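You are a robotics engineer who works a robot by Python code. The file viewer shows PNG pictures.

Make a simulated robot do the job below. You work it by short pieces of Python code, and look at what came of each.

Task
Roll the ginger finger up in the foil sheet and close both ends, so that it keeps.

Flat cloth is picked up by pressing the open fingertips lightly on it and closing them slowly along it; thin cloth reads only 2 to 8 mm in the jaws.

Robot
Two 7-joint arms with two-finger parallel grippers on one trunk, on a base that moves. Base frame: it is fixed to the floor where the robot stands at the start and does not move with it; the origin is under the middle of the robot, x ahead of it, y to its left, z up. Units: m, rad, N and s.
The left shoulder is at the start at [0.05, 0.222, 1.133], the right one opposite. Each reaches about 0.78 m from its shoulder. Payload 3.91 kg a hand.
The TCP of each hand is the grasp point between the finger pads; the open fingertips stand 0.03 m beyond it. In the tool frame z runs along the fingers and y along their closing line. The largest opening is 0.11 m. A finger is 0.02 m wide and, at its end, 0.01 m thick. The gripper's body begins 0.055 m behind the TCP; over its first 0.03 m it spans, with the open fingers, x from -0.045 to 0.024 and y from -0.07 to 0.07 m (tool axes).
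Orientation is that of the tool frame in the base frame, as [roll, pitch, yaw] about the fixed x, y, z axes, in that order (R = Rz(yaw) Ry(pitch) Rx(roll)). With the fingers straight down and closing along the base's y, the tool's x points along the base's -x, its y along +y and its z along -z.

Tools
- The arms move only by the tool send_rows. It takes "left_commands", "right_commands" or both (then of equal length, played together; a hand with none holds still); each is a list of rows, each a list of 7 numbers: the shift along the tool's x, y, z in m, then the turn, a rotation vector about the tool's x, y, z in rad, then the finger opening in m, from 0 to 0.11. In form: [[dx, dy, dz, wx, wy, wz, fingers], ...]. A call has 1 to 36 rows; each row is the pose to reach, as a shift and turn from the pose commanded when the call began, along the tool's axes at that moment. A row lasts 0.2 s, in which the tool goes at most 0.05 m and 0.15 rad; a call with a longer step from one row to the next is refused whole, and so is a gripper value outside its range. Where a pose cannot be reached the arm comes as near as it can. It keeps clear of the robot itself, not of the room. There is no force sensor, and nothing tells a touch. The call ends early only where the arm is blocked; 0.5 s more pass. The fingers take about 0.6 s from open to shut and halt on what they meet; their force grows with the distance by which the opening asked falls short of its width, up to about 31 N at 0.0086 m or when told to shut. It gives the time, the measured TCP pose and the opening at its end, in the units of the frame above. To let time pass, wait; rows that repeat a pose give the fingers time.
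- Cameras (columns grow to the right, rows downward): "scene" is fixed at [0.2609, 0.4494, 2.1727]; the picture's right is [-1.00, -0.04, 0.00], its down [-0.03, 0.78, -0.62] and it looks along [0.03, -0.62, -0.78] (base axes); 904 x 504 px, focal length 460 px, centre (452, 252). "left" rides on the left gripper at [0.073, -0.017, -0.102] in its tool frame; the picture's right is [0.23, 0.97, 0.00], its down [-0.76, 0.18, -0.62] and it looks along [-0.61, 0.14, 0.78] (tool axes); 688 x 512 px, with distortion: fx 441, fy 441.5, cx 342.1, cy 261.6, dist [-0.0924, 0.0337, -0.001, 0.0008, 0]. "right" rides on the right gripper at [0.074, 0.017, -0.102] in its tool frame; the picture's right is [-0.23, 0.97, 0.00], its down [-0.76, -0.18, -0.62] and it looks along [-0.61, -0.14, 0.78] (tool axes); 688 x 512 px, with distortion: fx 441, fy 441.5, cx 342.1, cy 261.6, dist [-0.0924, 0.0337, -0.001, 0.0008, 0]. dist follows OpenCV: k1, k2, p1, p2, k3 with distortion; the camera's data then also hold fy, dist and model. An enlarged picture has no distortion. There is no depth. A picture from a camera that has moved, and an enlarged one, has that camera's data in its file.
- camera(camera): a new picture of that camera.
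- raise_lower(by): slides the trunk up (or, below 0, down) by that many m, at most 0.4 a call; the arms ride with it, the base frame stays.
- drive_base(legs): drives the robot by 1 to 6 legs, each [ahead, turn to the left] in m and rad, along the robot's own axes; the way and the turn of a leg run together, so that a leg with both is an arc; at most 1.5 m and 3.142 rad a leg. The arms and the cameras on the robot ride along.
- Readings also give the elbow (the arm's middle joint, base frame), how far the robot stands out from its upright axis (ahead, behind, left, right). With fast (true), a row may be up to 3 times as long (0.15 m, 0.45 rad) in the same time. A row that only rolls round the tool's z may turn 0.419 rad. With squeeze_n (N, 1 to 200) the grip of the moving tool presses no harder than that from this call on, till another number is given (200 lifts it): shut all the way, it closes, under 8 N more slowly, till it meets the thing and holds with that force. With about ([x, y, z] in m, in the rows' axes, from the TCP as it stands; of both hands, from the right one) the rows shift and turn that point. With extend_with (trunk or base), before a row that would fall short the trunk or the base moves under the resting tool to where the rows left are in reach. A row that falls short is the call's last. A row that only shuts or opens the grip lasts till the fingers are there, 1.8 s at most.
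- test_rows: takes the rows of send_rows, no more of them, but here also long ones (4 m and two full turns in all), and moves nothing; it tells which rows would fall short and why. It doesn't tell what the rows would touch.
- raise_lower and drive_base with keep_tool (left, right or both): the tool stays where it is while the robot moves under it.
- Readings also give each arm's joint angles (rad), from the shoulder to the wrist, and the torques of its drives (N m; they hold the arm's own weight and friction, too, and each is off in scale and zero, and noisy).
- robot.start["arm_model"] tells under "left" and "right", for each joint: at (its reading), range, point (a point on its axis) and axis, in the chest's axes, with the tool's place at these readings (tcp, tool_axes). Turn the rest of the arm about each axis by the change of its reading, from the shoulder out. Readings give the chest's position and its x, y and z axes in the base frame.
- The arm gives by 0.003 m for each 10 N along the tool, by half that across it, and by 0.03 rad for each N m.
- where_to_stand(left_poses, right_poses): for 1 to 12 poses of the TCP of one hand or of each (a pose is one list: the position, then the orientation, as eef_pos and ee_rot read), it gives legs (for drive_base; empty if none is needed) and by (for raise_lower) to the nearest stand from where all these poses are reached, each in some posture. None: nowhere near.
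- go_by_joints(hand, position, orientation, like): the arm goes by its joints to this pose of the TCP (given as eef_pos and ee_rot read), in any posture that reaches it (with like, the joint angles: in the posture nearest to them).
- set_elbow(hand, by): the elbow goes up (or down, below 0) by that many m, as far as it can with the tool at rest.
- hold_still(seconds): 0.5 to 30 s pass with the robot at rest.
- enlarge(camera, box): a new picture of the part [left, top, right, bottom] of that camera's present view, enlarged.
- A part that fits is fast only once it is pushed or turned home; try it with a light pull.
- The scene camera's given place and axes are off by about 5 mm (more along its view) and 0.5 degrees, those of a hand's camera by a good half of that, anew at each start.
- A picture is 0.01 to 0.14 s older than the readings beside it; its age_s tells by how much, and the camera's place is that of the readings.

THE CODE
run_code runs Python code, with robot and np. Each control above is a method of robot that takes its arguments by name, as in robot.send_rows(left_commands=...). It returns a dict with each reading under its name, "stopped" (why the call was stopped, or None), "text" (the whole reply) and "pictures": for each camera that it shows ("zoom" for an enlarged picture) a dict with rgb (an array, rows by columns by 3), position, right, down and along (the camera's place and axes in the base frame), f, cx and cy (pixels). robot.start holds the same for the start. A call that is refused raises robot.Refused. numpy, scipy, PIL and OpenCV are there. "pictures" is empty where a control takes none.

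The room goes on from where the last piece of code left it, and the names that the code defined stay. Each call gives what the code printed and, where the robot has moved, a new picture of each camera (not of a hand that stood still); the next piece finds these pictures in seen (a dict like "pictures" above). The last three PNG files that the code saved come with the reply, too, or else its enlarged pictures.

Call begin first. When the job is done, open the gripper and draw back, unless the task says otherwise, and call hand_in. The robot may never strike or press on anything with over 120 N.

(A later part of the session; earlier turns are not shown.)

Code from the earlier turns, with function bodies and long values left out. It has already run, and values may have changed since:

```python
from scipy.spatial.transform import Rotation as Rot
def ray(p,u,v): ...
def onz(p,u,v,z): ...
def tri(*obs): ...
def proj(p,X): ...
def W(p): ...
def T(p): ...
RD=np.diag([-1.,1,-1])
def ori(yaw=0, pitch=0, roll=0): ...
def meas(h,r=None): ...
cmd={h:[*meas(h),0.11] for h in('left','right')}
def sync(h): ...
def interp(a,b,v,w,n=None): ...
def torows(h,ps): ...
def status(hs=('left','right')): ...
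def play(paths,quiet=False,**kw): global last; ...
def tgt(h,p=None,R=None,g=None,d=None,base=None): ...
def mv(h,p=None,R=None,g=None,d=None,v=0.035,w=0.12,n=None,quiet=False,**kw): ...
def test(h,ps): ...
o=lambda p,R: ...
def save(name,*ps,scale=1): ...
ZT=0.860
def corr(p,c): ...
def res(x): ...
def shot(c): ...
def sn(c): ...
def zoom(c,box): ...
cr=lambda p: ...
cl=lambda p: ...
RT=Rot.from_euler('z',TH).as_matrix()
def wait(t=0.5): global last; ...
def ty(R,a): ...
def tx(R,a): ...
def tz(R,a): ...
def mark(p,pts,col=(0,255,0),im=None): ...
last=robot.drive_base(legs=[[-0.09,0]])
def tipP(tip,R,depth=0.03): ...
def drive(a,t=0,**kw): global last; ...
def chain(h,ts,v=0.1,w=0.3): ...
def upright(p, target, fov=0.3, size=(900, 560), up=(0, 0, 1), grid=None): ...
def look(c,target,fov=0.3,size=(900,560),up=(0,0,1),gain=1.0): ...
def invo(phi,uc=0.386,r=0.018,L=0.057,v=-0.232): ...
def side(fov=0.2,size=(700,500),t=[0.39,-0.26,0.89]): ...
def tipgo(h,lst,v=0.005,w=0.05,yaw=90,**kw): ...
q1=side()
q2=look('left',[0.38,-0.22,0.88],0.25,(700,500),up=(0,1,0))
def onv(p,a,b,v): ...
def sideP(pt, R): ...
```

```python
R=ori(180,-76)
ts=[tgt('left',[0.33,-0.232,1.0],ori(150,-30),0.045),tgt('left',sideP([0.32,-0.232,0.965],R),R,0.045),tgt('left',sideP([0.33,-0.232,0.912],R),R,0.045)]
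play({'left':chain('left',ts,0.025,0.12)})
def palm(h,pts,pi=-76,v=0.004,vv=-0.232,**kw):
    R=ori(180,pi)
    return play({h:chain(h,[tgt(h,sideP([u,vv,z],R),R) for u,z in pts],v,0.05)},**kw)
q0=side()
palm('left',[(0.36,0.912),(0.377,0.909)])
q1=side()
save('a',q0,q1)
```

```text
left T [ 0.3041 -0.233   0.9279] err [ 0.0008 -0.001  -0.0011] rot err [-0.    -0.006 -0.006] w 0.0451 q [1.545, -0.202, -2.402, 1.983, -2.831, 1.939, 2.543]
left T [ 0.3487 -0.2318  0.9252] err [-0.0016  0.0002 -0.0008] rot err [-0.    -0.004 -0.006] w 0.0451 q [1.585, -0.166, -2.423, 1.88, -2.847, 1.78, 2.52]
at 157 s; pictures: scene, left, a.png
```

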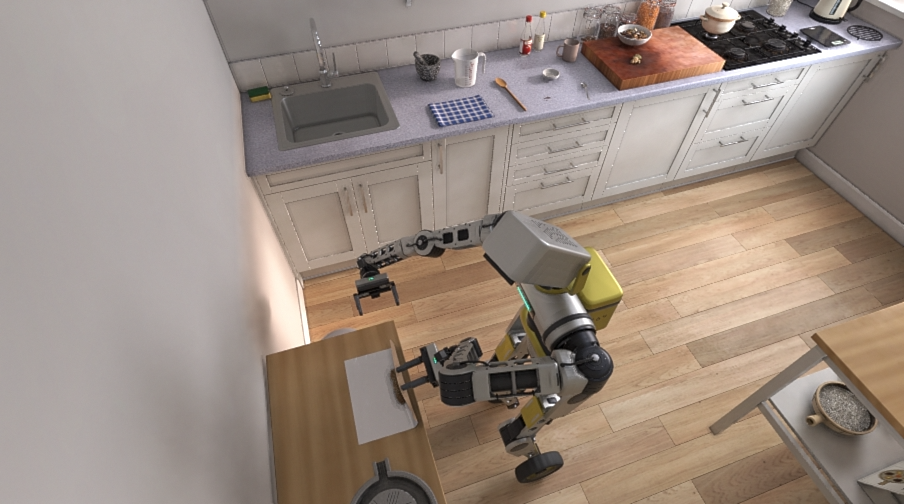

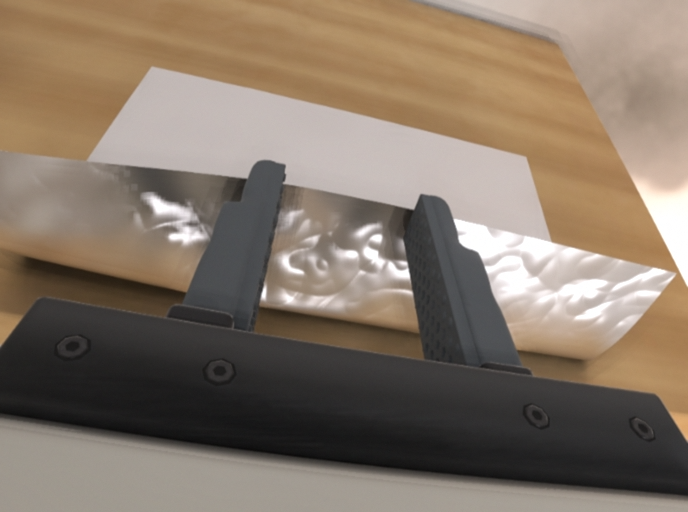

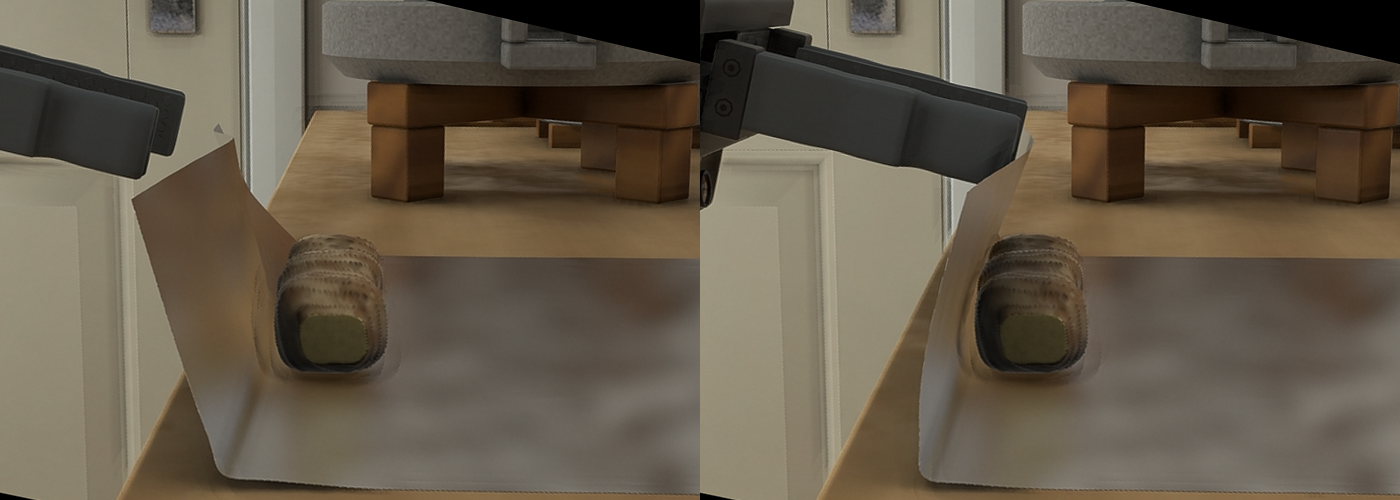

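```python
palm('left',[(0.386,0.907),(0.392,0.902)],v=0.003)
q0=side()
palm('left',[(0.396,0.897),(0.398,0.893)],v=0.003)
q1=side()
print(last['left_joint torques'])
save('a',q0,q1)
```

```text
left T [ 0.3656 -0.2325  0.9197] err [ 0.0002 -0.0005  0.0007] rot err [-0.    -0.004 -0.007] w 0.0451 q [1.578, -0.155, -2.435, 1.826, -2.862, 1.724, 2.512]
left T [ 0.3711 -0.2325  0.911 ] err [-0.0002 -0.0005  0.001 ] rot err [-0.    -0.004 -0.005] w 0.0451 q [1.557, -0.159, -2.449, 1.787, -2.876, 1.705, 2.513]
[16.42, 0.9, 3.16, -0.44, -0.74, 0.63, 0.04]
at 160 s; pictures: scene, left, a.png
```

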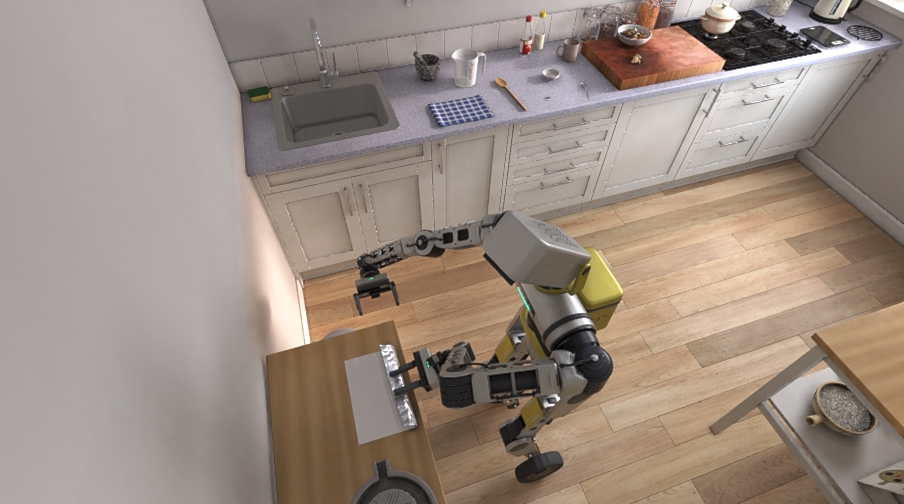

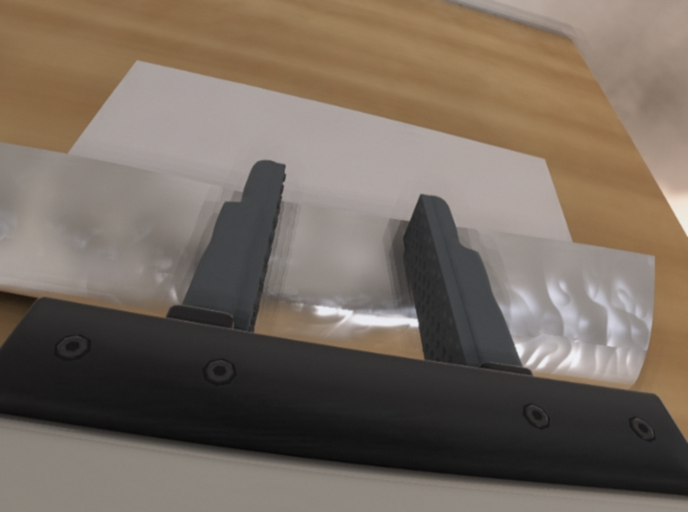

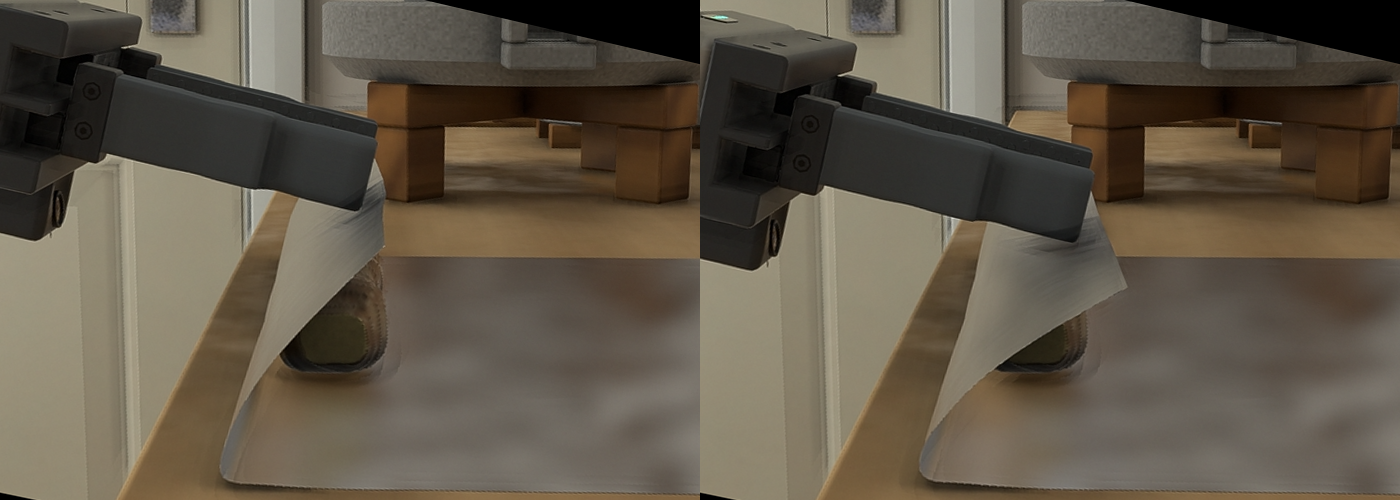

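```python
palm('left',[(0.398,0.886)],v=0.002)
print(last['left_joint torques'])
q0=side()
palm('left',[(0.423,0.884)],v=0.003)
q1=side()
print(last['left_joint torques'])
save('a',q0,q1)
```

```text
left T [ 0.3719 -0.2313  0.904 ] err [0.0006 0.0007 0.001 ] rot err [-0.    -0.004 -0.006] w 0.0451 q [1.552, -0.175, -2.471, 1.768, -2.869, 1.693, 2.534]
[16.08, 0.39, 3.22, -0.59, -0.72, 0.62, -0.01]
left T [ 0.3947 -0.2319  0.9007] err [-0.0016  0.0001 -0.0003] rot err [-0.    -0.004 -0.006] w 0.0451 q [1.559, -0.169, -2.489, 1.696, -2.871, 1.613, 2.531]
[17.34, 0.27, 3.4, -0.83, -0.63, 0.59, -0.03]
at 163 s; pictures: scene, left, a.png
```

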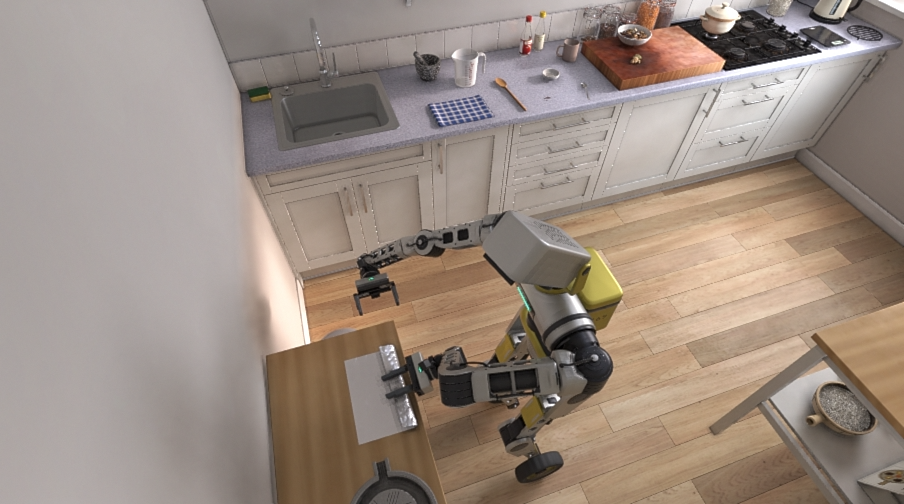

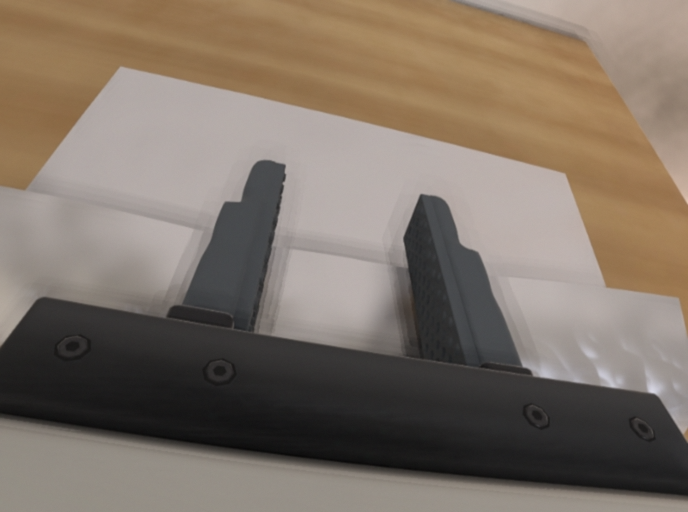

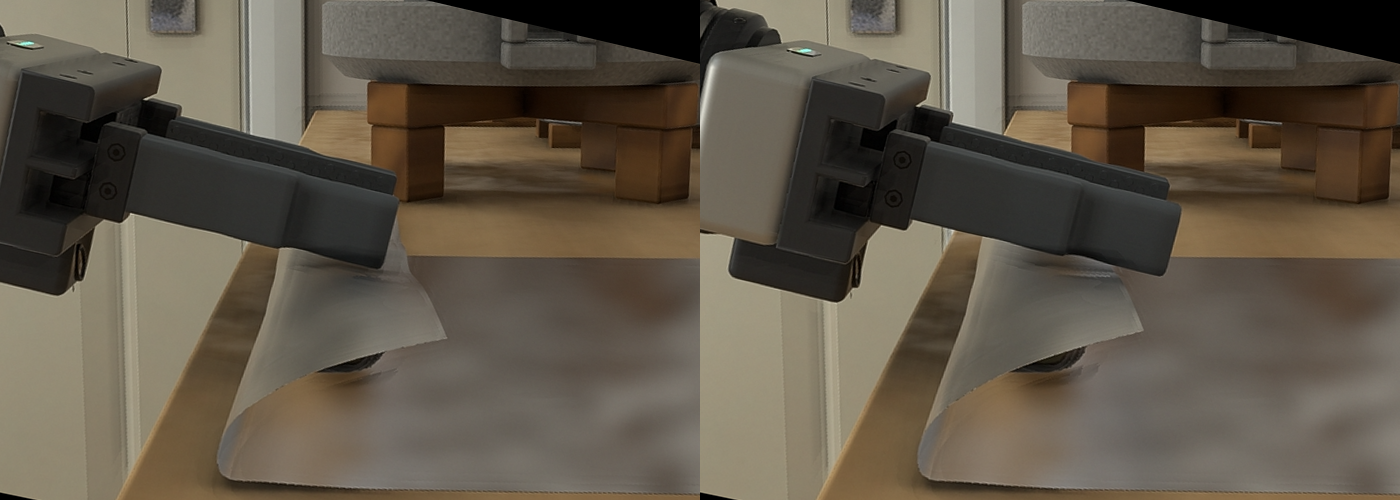

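```python
palm('left',[(0.41,0.888),(0.397,0.888)],v=0.004)
t0_=np.array(last['left_joint torques'])
for z in [0.885,0.883,0.881,0.879,0.877]:
    palm('left',[(0.397,z)],quiet=True,v=0.0015)
    p,R=meas('left');tipm=T(p+R@np.array([-0.01,0,0.03]))
    dt=np.array(last['left_joint torques'])-t0_
    print(z,tipm,np.round(dt,2))
    if abs(dt[5])>0.35 or abs(dt[4])>0.35: break
q1=side(0.14)
save('a',q1)
```

```text
left T [ 0.3699 -0.2323  0.9062] err [-0.0004 -0.0003  0.0012] rot err [-0.    -0.004 -0.006] w 0.0451 q [1.557, -0.176, -2.47, 1.777, -2.862, 1.698, 2.538]
0.885 [ 0.396  -0.2325  0.8853] [-0.78 -0.58  0.08  0.24  0.11 -0.21 -0.05]
0.883 [ 0.3964 -0.2329  0.8853] [-3.78 -1.47 -0.81  0.18  0.49 -0.51 -0.07]
at 167 s; pictures: scene, left, a.png
```

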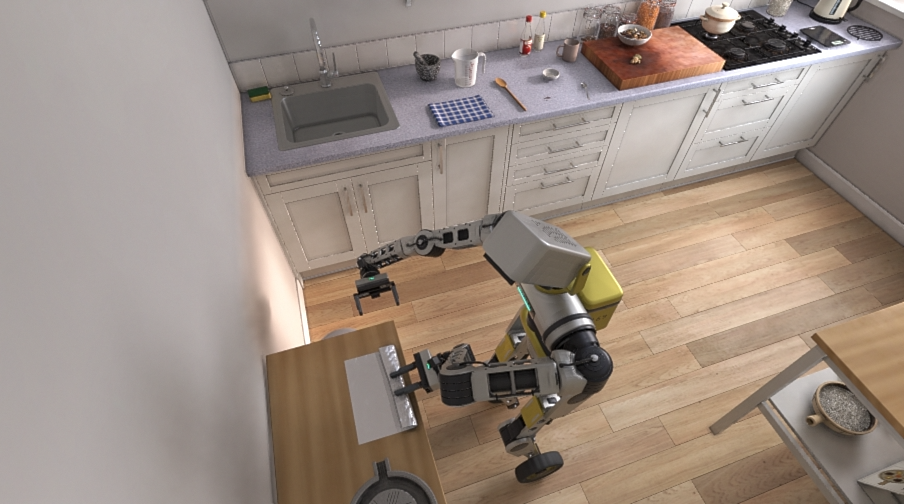

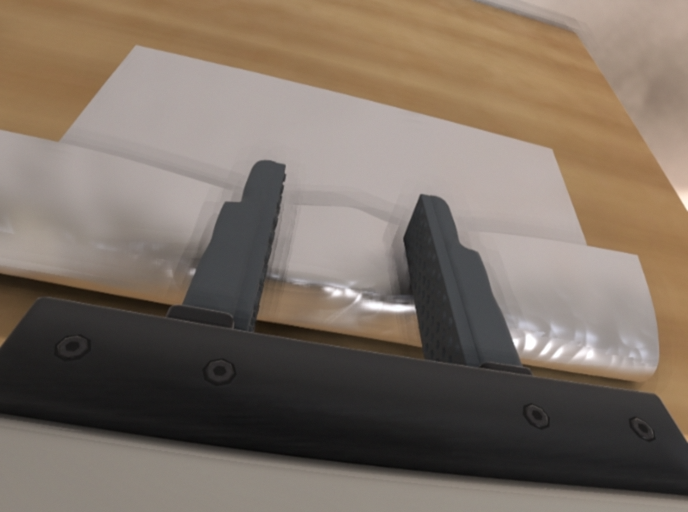

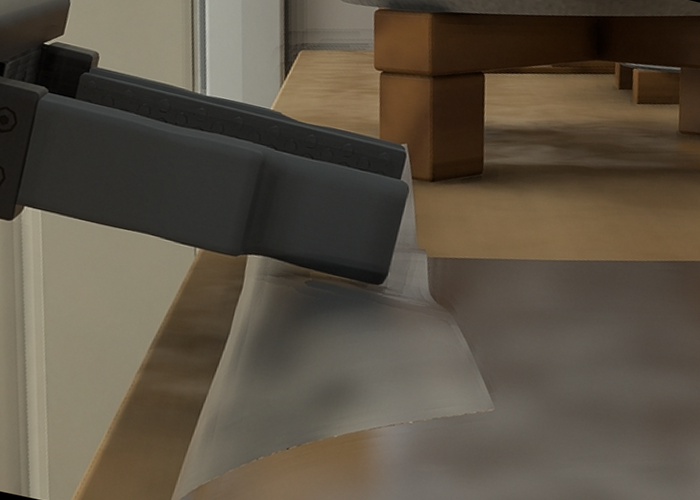

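```python
def tipm(h='left'):
    p,R=meas(h);return T(p+R@np.array([-0.01,0,0.03]))
def rollsteps(u0,n,du=0.005,press=0.0025,slope=0.0,pi=-76,zmin=0.868):
    u=u0
    for i in range(n):
        u+=du
        z=max(zmin,tipm()[2]-press+slope*du)
        palm('left',[(u,z)],quiet=True,v=0.003,pi=pi)
        print(round(u,4),round(z,4),tipm(),np.round(np.array(last['left_joint torques'])-t0_,2))
    return u
uu=rollsteps(0.397,3)
q0=side(0.14)
uu=rollsteps(uu,3)
q1=side(0.14)
save('a',q0,q1)
```

```text
0.402 0.8828 [ 0.399  -0.233   0.8841] [-1.25  0.58 -0.67 -0.18  0.42 -0.38 -0.11]
0.407 0.8816 [ 0.4064 -0.2336  0.884 ] [-3.82 -1.15 -0.64  0.11  0.61 -0.74 -0.15]
0.412 0.8815 [ 0.4117 -0.2321  0.884 ] [-3.09 -0.02 -0.72  0.11  0.59 -0.74 -0.16]
0.417 0.8815 [ 0.418  -0.2327  0.8839] [-2.65  0.22 -1.02 -0.18  0.62 -0.7  -0.17]
0.422 0.8814 [ 0.4208 -0.2326  0.8844] [-1.29  0.33 -0.66 -0.49  0.44 -0.44 -0.15]
0.427 0.8819 [ 0.4271 -0.2327  0.8832] [-1.66  0.52 -0.71 -0.39  0.44 -0.32 -0.12]
at 172 s; pictures: scene, left, a.png
```

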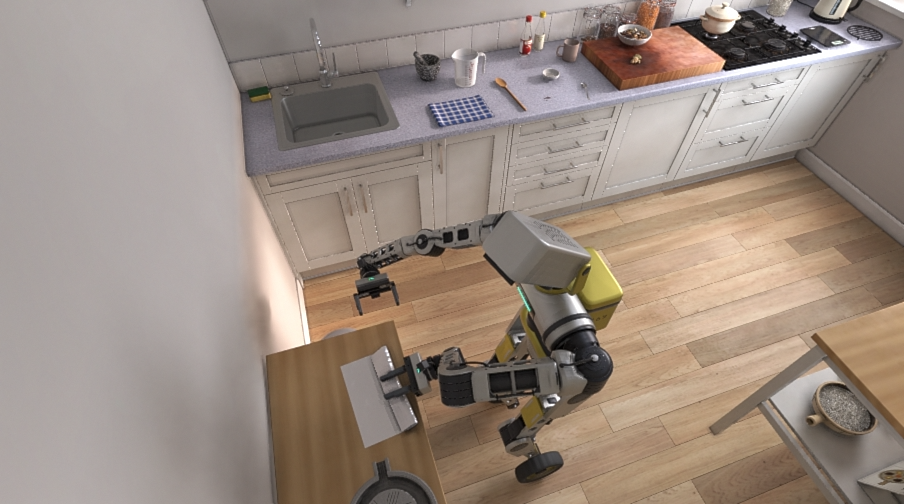

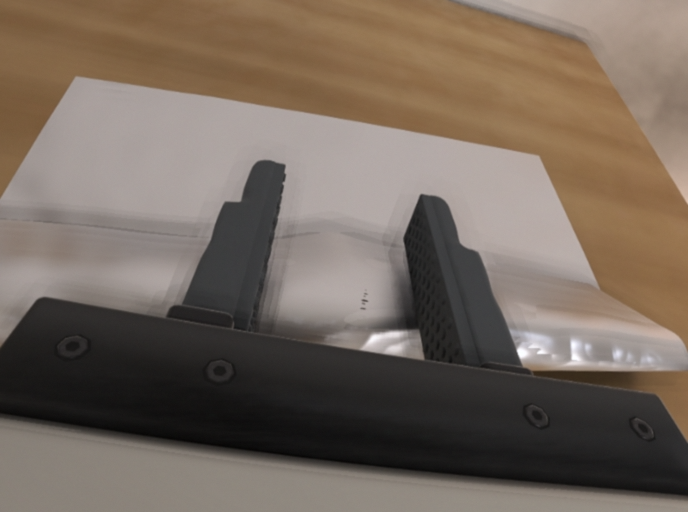

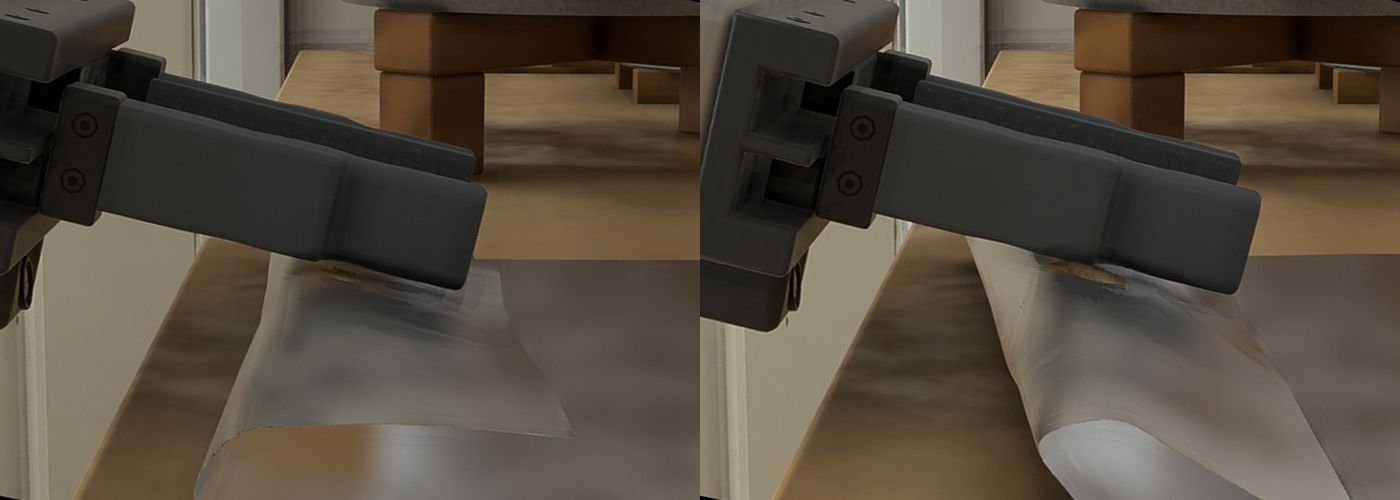

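```python
q0=side(0.22,(800,600),[0.42,-0.28,0.875])
q1=look('scene',[0.44,-0.23,0.87],0.36,(700,600),up=(1,0,0))
save('a',q0,q1)
p=sn('left');print('far corners',T(onz(p,76,77,ZT)),T(onz(p,539,155,ZT)))
```

```text
far corners [ 0.5149 -0.0944  0.86  ] [ 0.5401 -0.3566  0.86  ]
at 172 s; pictures: a.png
```

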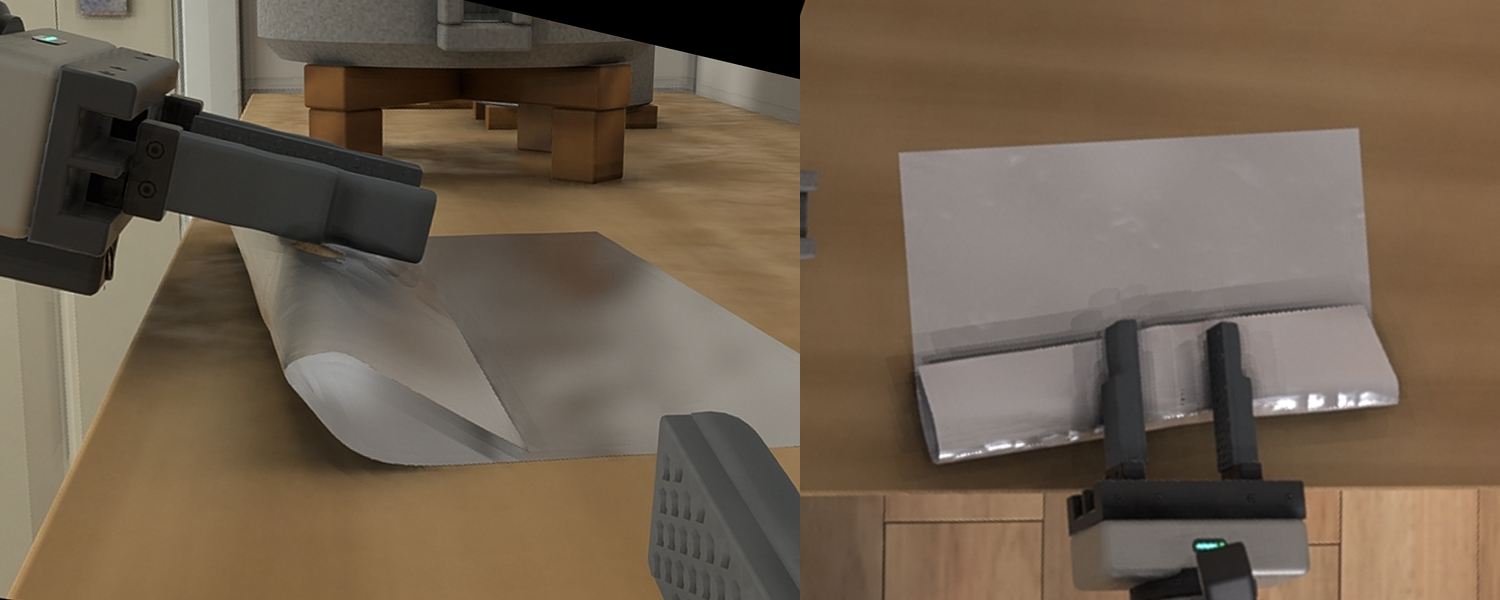

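```python
palm('left',[(0.427,0.895),(0.42,0.92)],v=0.004)
palm('left',[(0.40,0.97)],v=0.02)
q0=side(0.22,(800,600),[0.42,-0.28,0.875])
mv('left',p=[0.40,-0.25,1.0],R=ori(95,0),g=0.07)
q1=look('left',[0.41,-0.22,0.87],0.3,(700,600),up=(0,1,0))
save('a',q0,q1)
```

```text
left T [ 0.3934 -0.2326  0.9369] err [ 0.0001 -0.0006 -0.0001] rot err [ 0.    -0.004 -0.001] w 0.0452 q [1.663, -0.147, -2.435, 1.799, -2.819, 1.627, 2.506]
left T [ 0.3712 -0.2331  0.9859] err [-0.0021 -0.0011 -0.0011] rot err [-0.    -0.004 -0.007] w 0.0452 q [1.785, -0.117, -2.344, 1.967, -2.74, 1.7, 2.477]
left T [ 0.3987 -0.2507  1.0002] err [-0.0013 -0.0007  0.0002] rot err [-0.004 -0.001 -0.   ] w 0.0704 q [1.864, 0.017, -2.03, 1.251, -1.127, 1.253, -0.387]
at 179 s; pictures: scene, left, a.png
```

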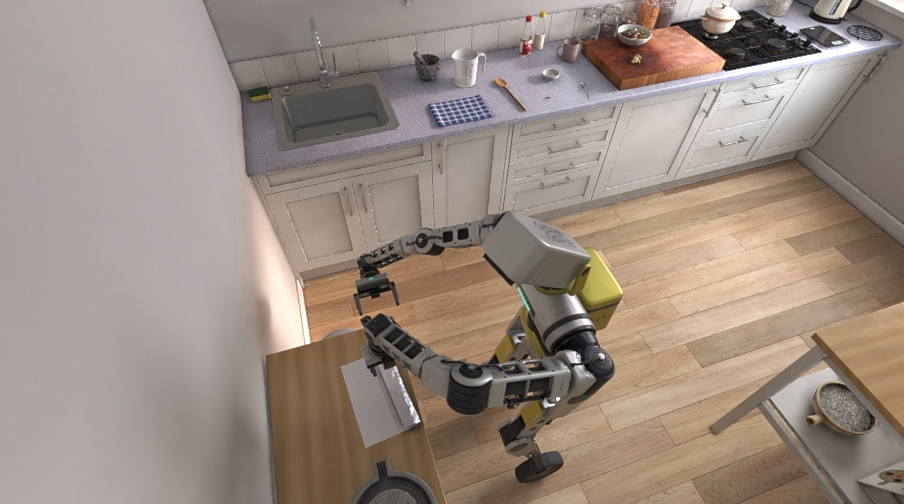

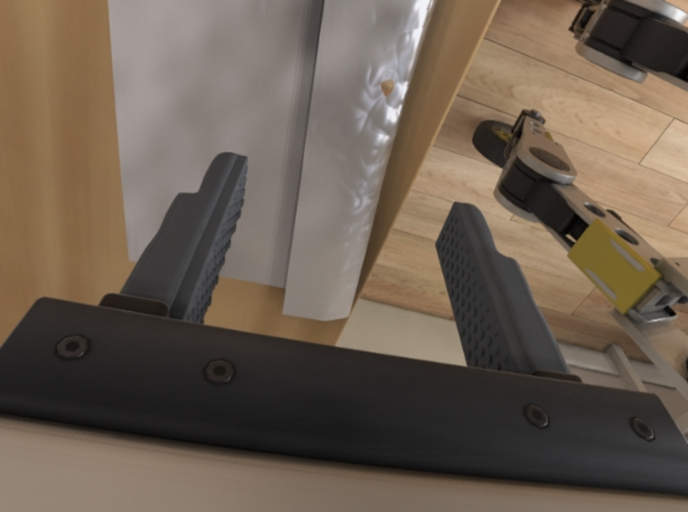

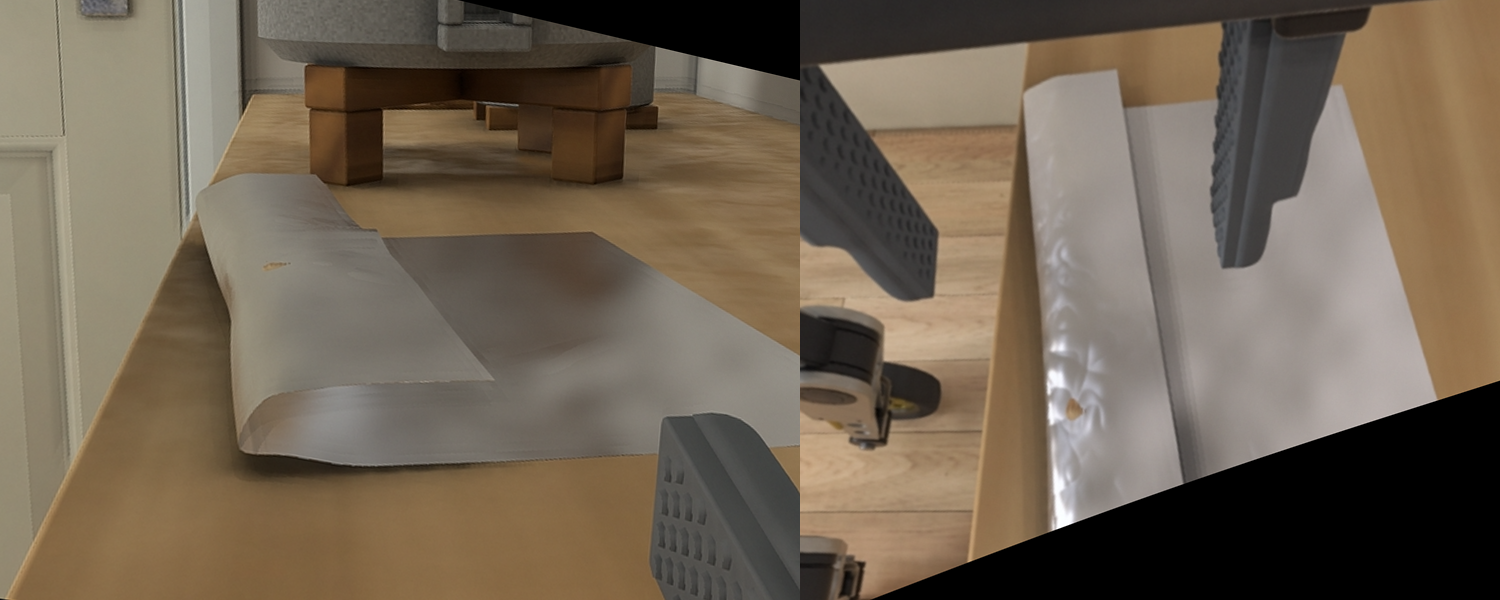

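```python
X,e=tri((q0,316,176),(q1,316,70));print('flap left corner',T(X),e)
X,e=tri((q0,275,266),(q1,274,409));print('poke',T(X),e)
X,e=tri((q0,593,233),(q1,540,87));print('far left corner',T(X),e)
print('flap right corner',onv(q0,494,380,-0.367),'crease right',onv(q0,241,452,-0.371),'top',onv(q0,280,394,-0.37))
for z in (0.885,0.89): print('edge',T(onz(q1,385,480,z)),T(onz(q1,360,320,z)))
print('back',T(onz(q1,250,480,0.872)),T(onz(q1,243,320,0.872)))
mv('left',p=[0.44,-0.29,0.99],R=ori(95,20),g=0.09)
q1=look('left',[0.40,-0.24,0.87],0.22,(800,600),up=(0,0,1))
mv('right',p=[0.38,-0.53,0.85],R=ori(-90,0,110))
q0=side(0.16,(700,600),[0.40,-0.28,0.875])
save('a',q0,q1)
```

```text
flap left corner [ 0.3966 -0.1036  0.8849] [0.0023, 0.0023]
poke [ 0.384  -0.2705  0.8834] [0.0018, 0.0018]
far left corner [ 0.5118 -0.0938  0.8576] [0.0024, 0.0024]
flap right corner [ 0.4338 -0.367   0.878 ] crease right [ 0.3803 -0.371   0.8647] top [ 0.3886 -0.37    0.8769]
edge [ 0.4231 -0.2967  0.885 ] [ 0.4148 -0.2356  0.885 ]
edge [ 0.4231 -0.2974  0.89  ] [ 0.4149 -0.2377  0.89  ]
back [ 0.3723 -0.2946  0.872 ] [ 0.3648 -0.2291  0.872 ]
left T [ 0.4302 -0.2821  0.99  ] err [-0.0098  0.0079  0.    ] rot err [-0.005 -0.083 -0.002] w 0.0903 q [1.599, -0.377, -1.988, 0.283, -0.991, 1.693, -0.848]
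right T [ 0.3795 -0.5206  0.899 ] err [-0.0005  0.0094  0.049 ] rot err [-0.213 -0.003  0.002] w 0.11 q [0.962, 0.613, -1.874, 0.298, 0.37, 1.986, -2.236]
at 181 s; pictures: scene, left, a.png
```

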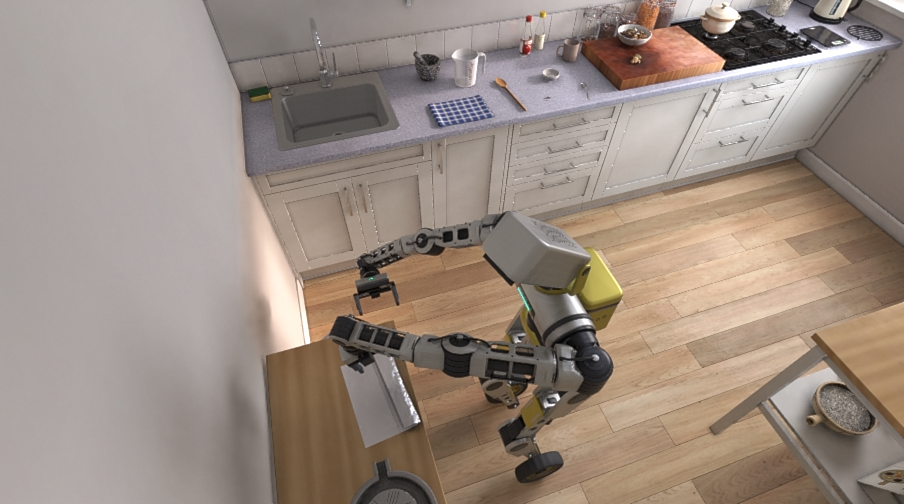

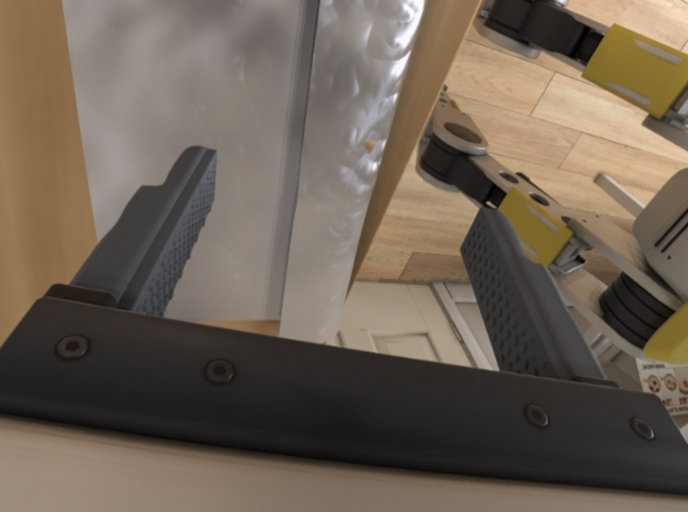

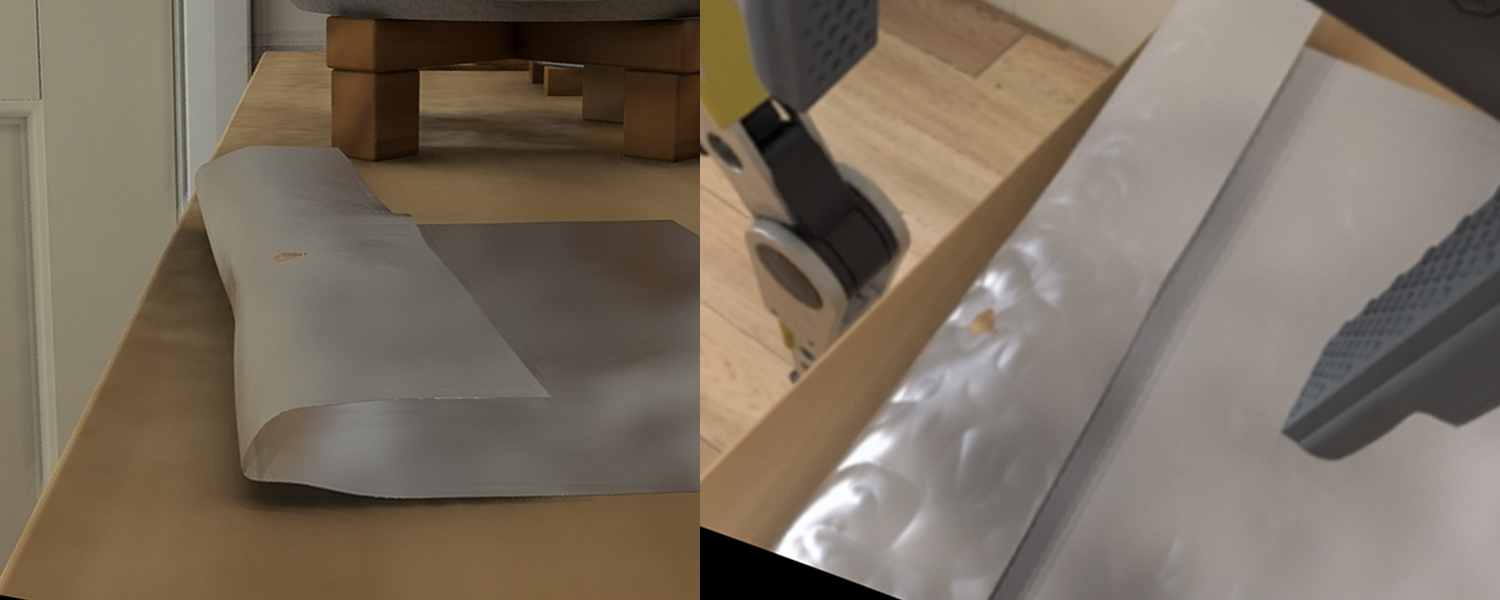

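```python
def play(paths,quiet=False,**kw):
    global last
    n=max(len(p) for p in paths.values())
    paths={h:list(p)+[p[-1]]*(n-len(p)) for h,p in paths.items()}
    for i in range(0,n,36):
        r=robot.send_rows(**{h+'_commands':torows(h,p[i:i+36]) for h,p in paths.items()},**kw)
        last=r
        for h,p in paths.items(): cmd[h]=list(p[i:i+36][-1])
        bad=[l for l in r['text'].split('\n') if 'out of reach' in l or 'short' in l]
        if r['stopped'] or bad:
            print('STOPPED',r['stopped'],bad)
            status(paths.keys())
            for h in paths: sync(h)
            raise RuntimeError('stopped')
    if not quiet: status(paths.keys())
    return r
sync('left');sync('right')
mv('left',p=[0.30,-0.23,1.0],R=ori(95,0),g=0.06)
mv('right',p=[0.28,-0.53,0.92],R=ori(-90,0,95))
drive(0.12)
mv('right',p=[0.40,-0.52,0.87],R=ori(-90,0,103))
def oriA(yaw,pitch):   # tilt about the roll's own axis, which is turned by yaw from v
    return RT@Rot.from_euler('z',yaw,degrees=True).as_matrix()@Rot.from_euler('y',pitch,degrees=True).as_matrix()@Rot.from_euler('z',90,degrees=True).as_matrix()@RD
def gp(h,c,yaw,pitch,g,delta=0.004):
    R=oriA(yaw,pitch);return tgt(h,tipP(c,R,0.03-delta),R,g)
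ts=[gp('left',[0.384,-0.232,0.93],7,p_,0.05) for p_ in (-30,0,35)]
test('left',chain('left',ts))
play({'left':chain('left',[gp('left',[0.384,-0.232,0.905],7,-12,0.05,0.005)],0.02,0.1)})
q0=side(0.16,(700,600),[0.40,-0.28,0.875])
save('a',q0)
```

```text
left T [ 0.2974 -0.2296  1.0017] err [-0.0026  0.0004  0.0017] rot err [0.005 0.003 0.003] w 0.0602 q [2.005, 0.147, -2.042, 1.765, -1.18, 1.131, -0.056]
right T [ 0.2812 -0.5309  0.9218] err [ 0.0012 -0.0009  0.0018] rot err [ 0.002 -0.003 -0.002] w 0.11 q [1.082, 1.134, -1.965, 1.182, 0.222, 1.621, -2.428]
None
base [ 0.0403 -0.2177  0.    ] 21.371325758379708
right T [ 0.3988 -0.522   0.8706] err [-0.0012 -0.002   0.0006] rot err [-0.001  0.    -0.001] w 0.11 q [0.869, 0.92, -1.92, 0.89, 0.337, 1.815, -2.522]
every row is in reach
left T [ 0.3797 -0.2312  0.9287] err [ 0.0009  0.0015 -0.0008] rot err [-0.001  0.001  0.001] w 0.0517 q [2.004, -0.021, -2.218, 1.993, -1.609, 0.913, 0.503]
at 189 s; pictures: scene, right, left, a.png
```

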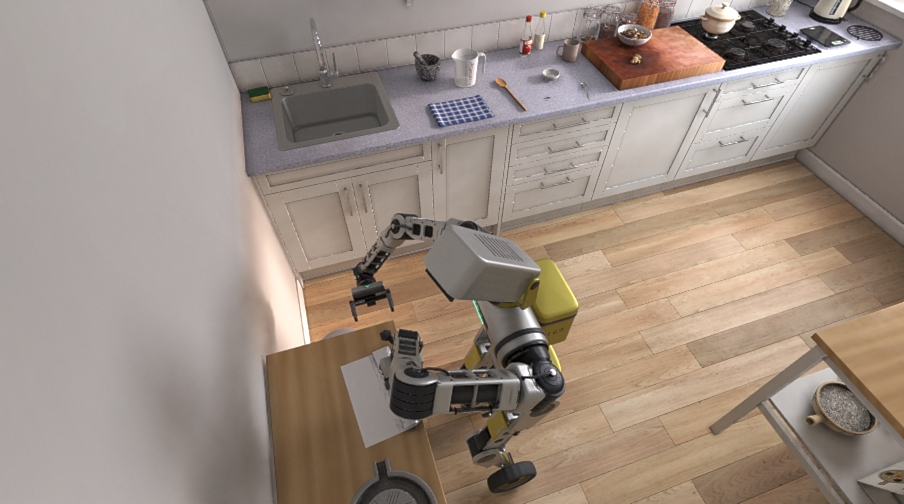

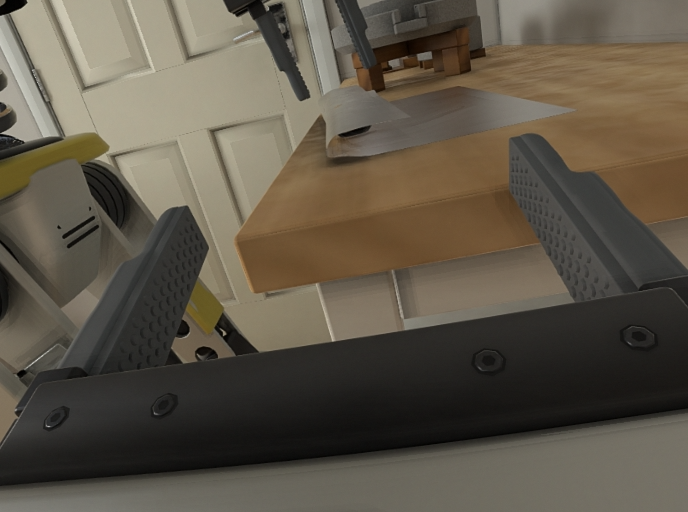

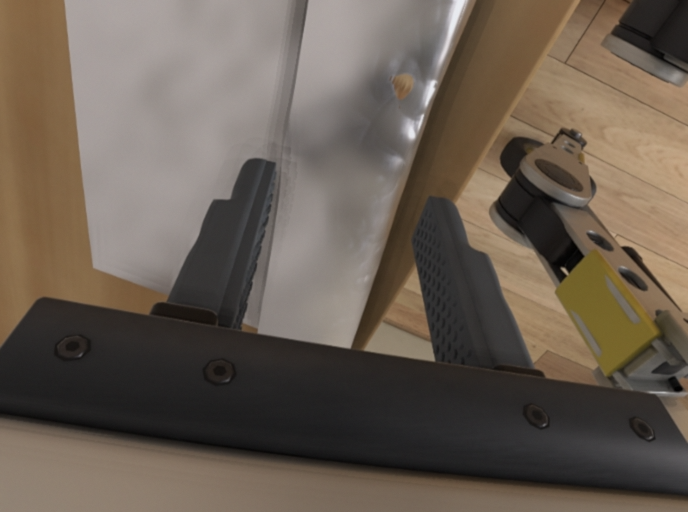

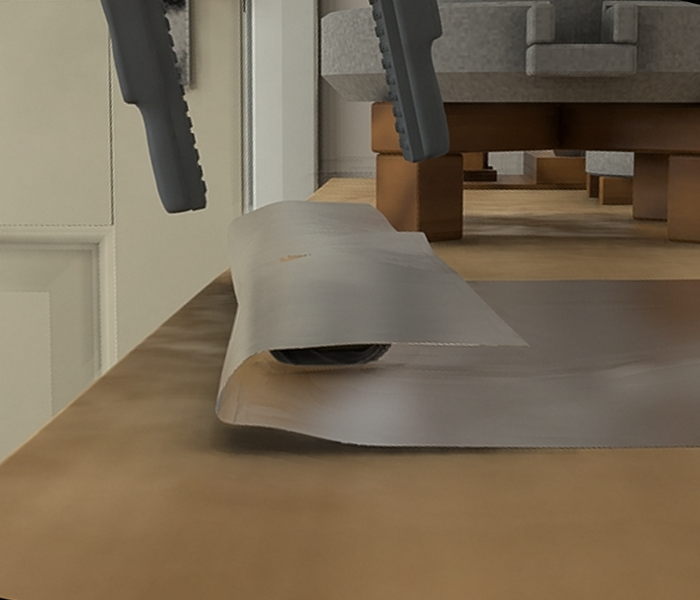

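```python
def go(h,ts,v=0.004,w=0.06,**kw): return play({h:chain(h,ts,v,w)},**kw)
def s2(u=0.40,fov=0.15): return side(fov,(700,500),[u,-0.28,0.875])
go('left',[gp('left',[0.3825,-0.232,0.895],7,-12,0.046,0.005),gp('left',[0.3825,-0.232,0.8745],7,-12,0.046,0.005)])
q0=s2()
mv('left',g=0.036,n=4,squeeze_n=8)
mv('left',g=0.0,n=1)
mv('left',n=3)
q1=s2()
save('a',q0,q1)
```

```text
left T [ 0.3787 -0.2332  0.8976] err [ 0.0013 -0.0006 -0.0014] rot err [-0.     0.001  0.001] w 0.0455 q [1.937, -0.068, -2.278, 1.953, -1.684, 0.874, 0.555]
left T [ 0.3787 -0.2333  0.8977] err [ 0.0013 -0.0007 -0.0013] rot err [-0.     0.001  0.001] w 0.036 q [1.937, -0.068, -2.278, 1.953, -1.684, 0.874, 0.555]
left T [ 0.3787 -0.2334  0.8978] err [ 0.0014 -0.0007 -0.0012] rot err [ 0.    -0.001  0.001] w 0.0354 q [1.937, -0.068, -2.278, 1.953, -1.684, 0.874, 0.555]
left T [ 0.3787 -0.2333  0.8978] err [ 0.0013 -0.0007 -0.0012] rot err [ 0.    -0.001  0.001] w 0.0354 q [1.937, -0.068, -2.278, 1.955, -1.684, 0.874, 0.555]
at 194 s; pictures: scene, left, a.png
```

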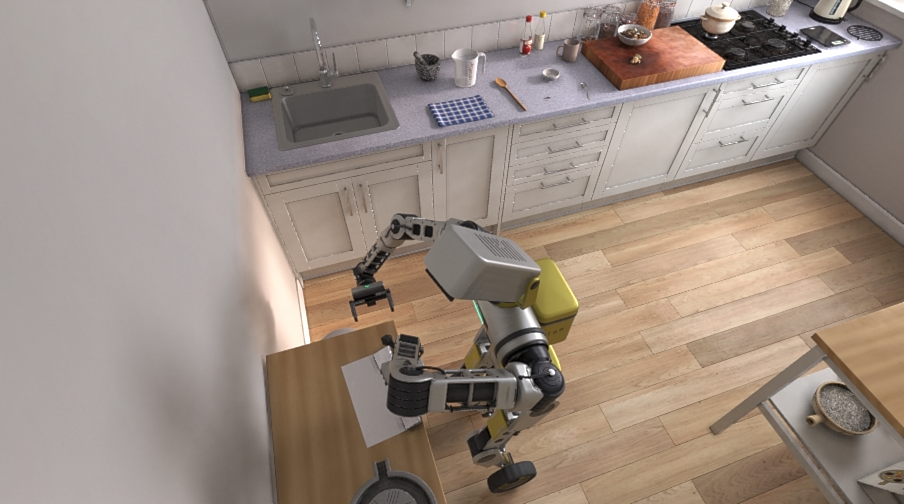

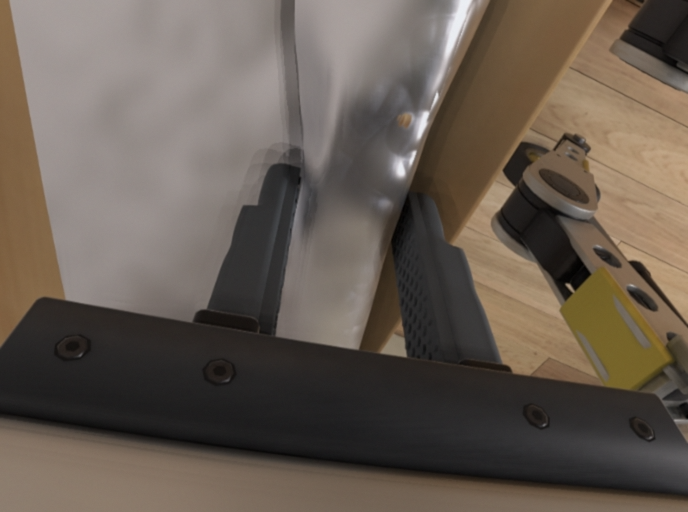

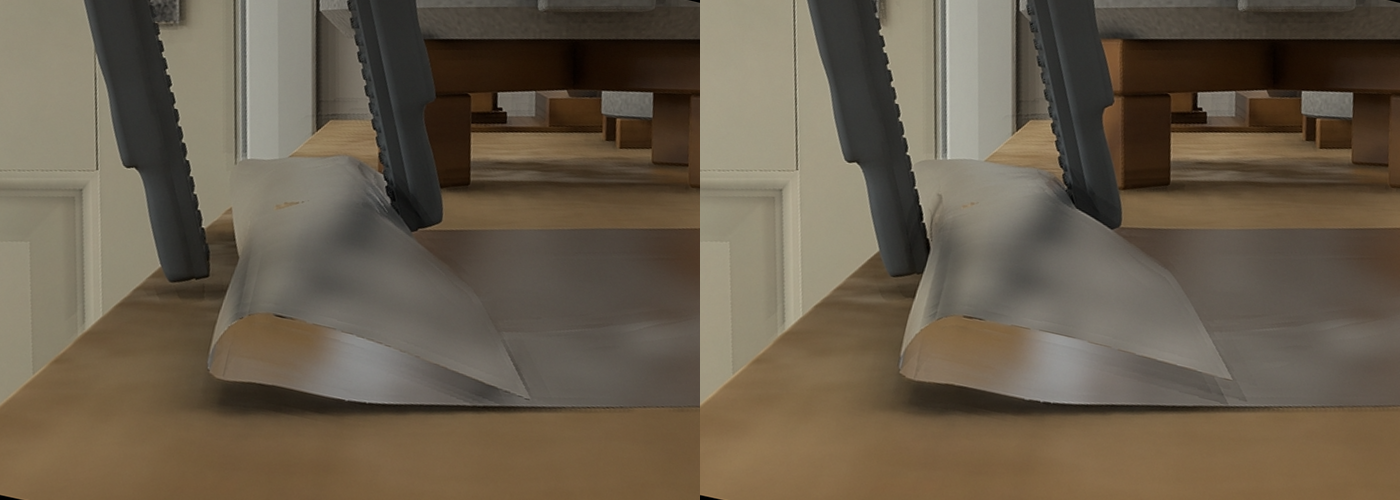

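```python
def rollpath(h,c0,yaw,p0,p1,w=0.036,delta=0.005,r=0.014,zmin=0.8745,step=5):
    ts=[];c0=np.array(c0,float);fw=np.array([np.cos(np.deg2rad(yaw)),np.sin(np.deg2rad(yaw)),0])
    n=int(np.ceil(abs(p1-p0)/step))
    for k in range(1,n+1):
        pi=p0+(p1-p0)*k/n;a=np.deg2rad(pi)
        c=c0+fw*r*np.deg2rad(pi-p0)
        c[2]=max(zmin,0.8625+(w/2+0.009)*abs(np.sin(a))+delta*np.cos(a))
        ts.append(gp(h,c,yaw,pi,0.0,delta))
    return ts,c
ts,c=rollpath('left',[0.3825,-0.232,0.8745],7,-12,12)
go('left',ts,w=0.09)
q0=s2()
ts,c=rollpath('left',c,7,12,36)
go('left',ts,w=0.09)
q1=s2()
save('a',q0,q1);print(c)
```

```text
left T [ 0.3954 -0.2319  0.8999] err [ 0.0019 -0.0012  0.0009] rot err [-0.003  0.001  0.003] w 0.0353 q [1.742, 0.117, -2.135, 1.662, -1.18, 1.028, -0.117]
left T [ 0.4102 -0.2274  0.9025] err [ 0.0015  0.0013 -0.0001] rot err [-0.004  0.003 -0.   ] w 0.0354 q [1.529, 0.112, -2.005, 1.244, -0.859, 1.403, -0.51]
[ 0.3941 -0.2306  0.8824]
at 198 s; pictures: scene, left, a.png
```

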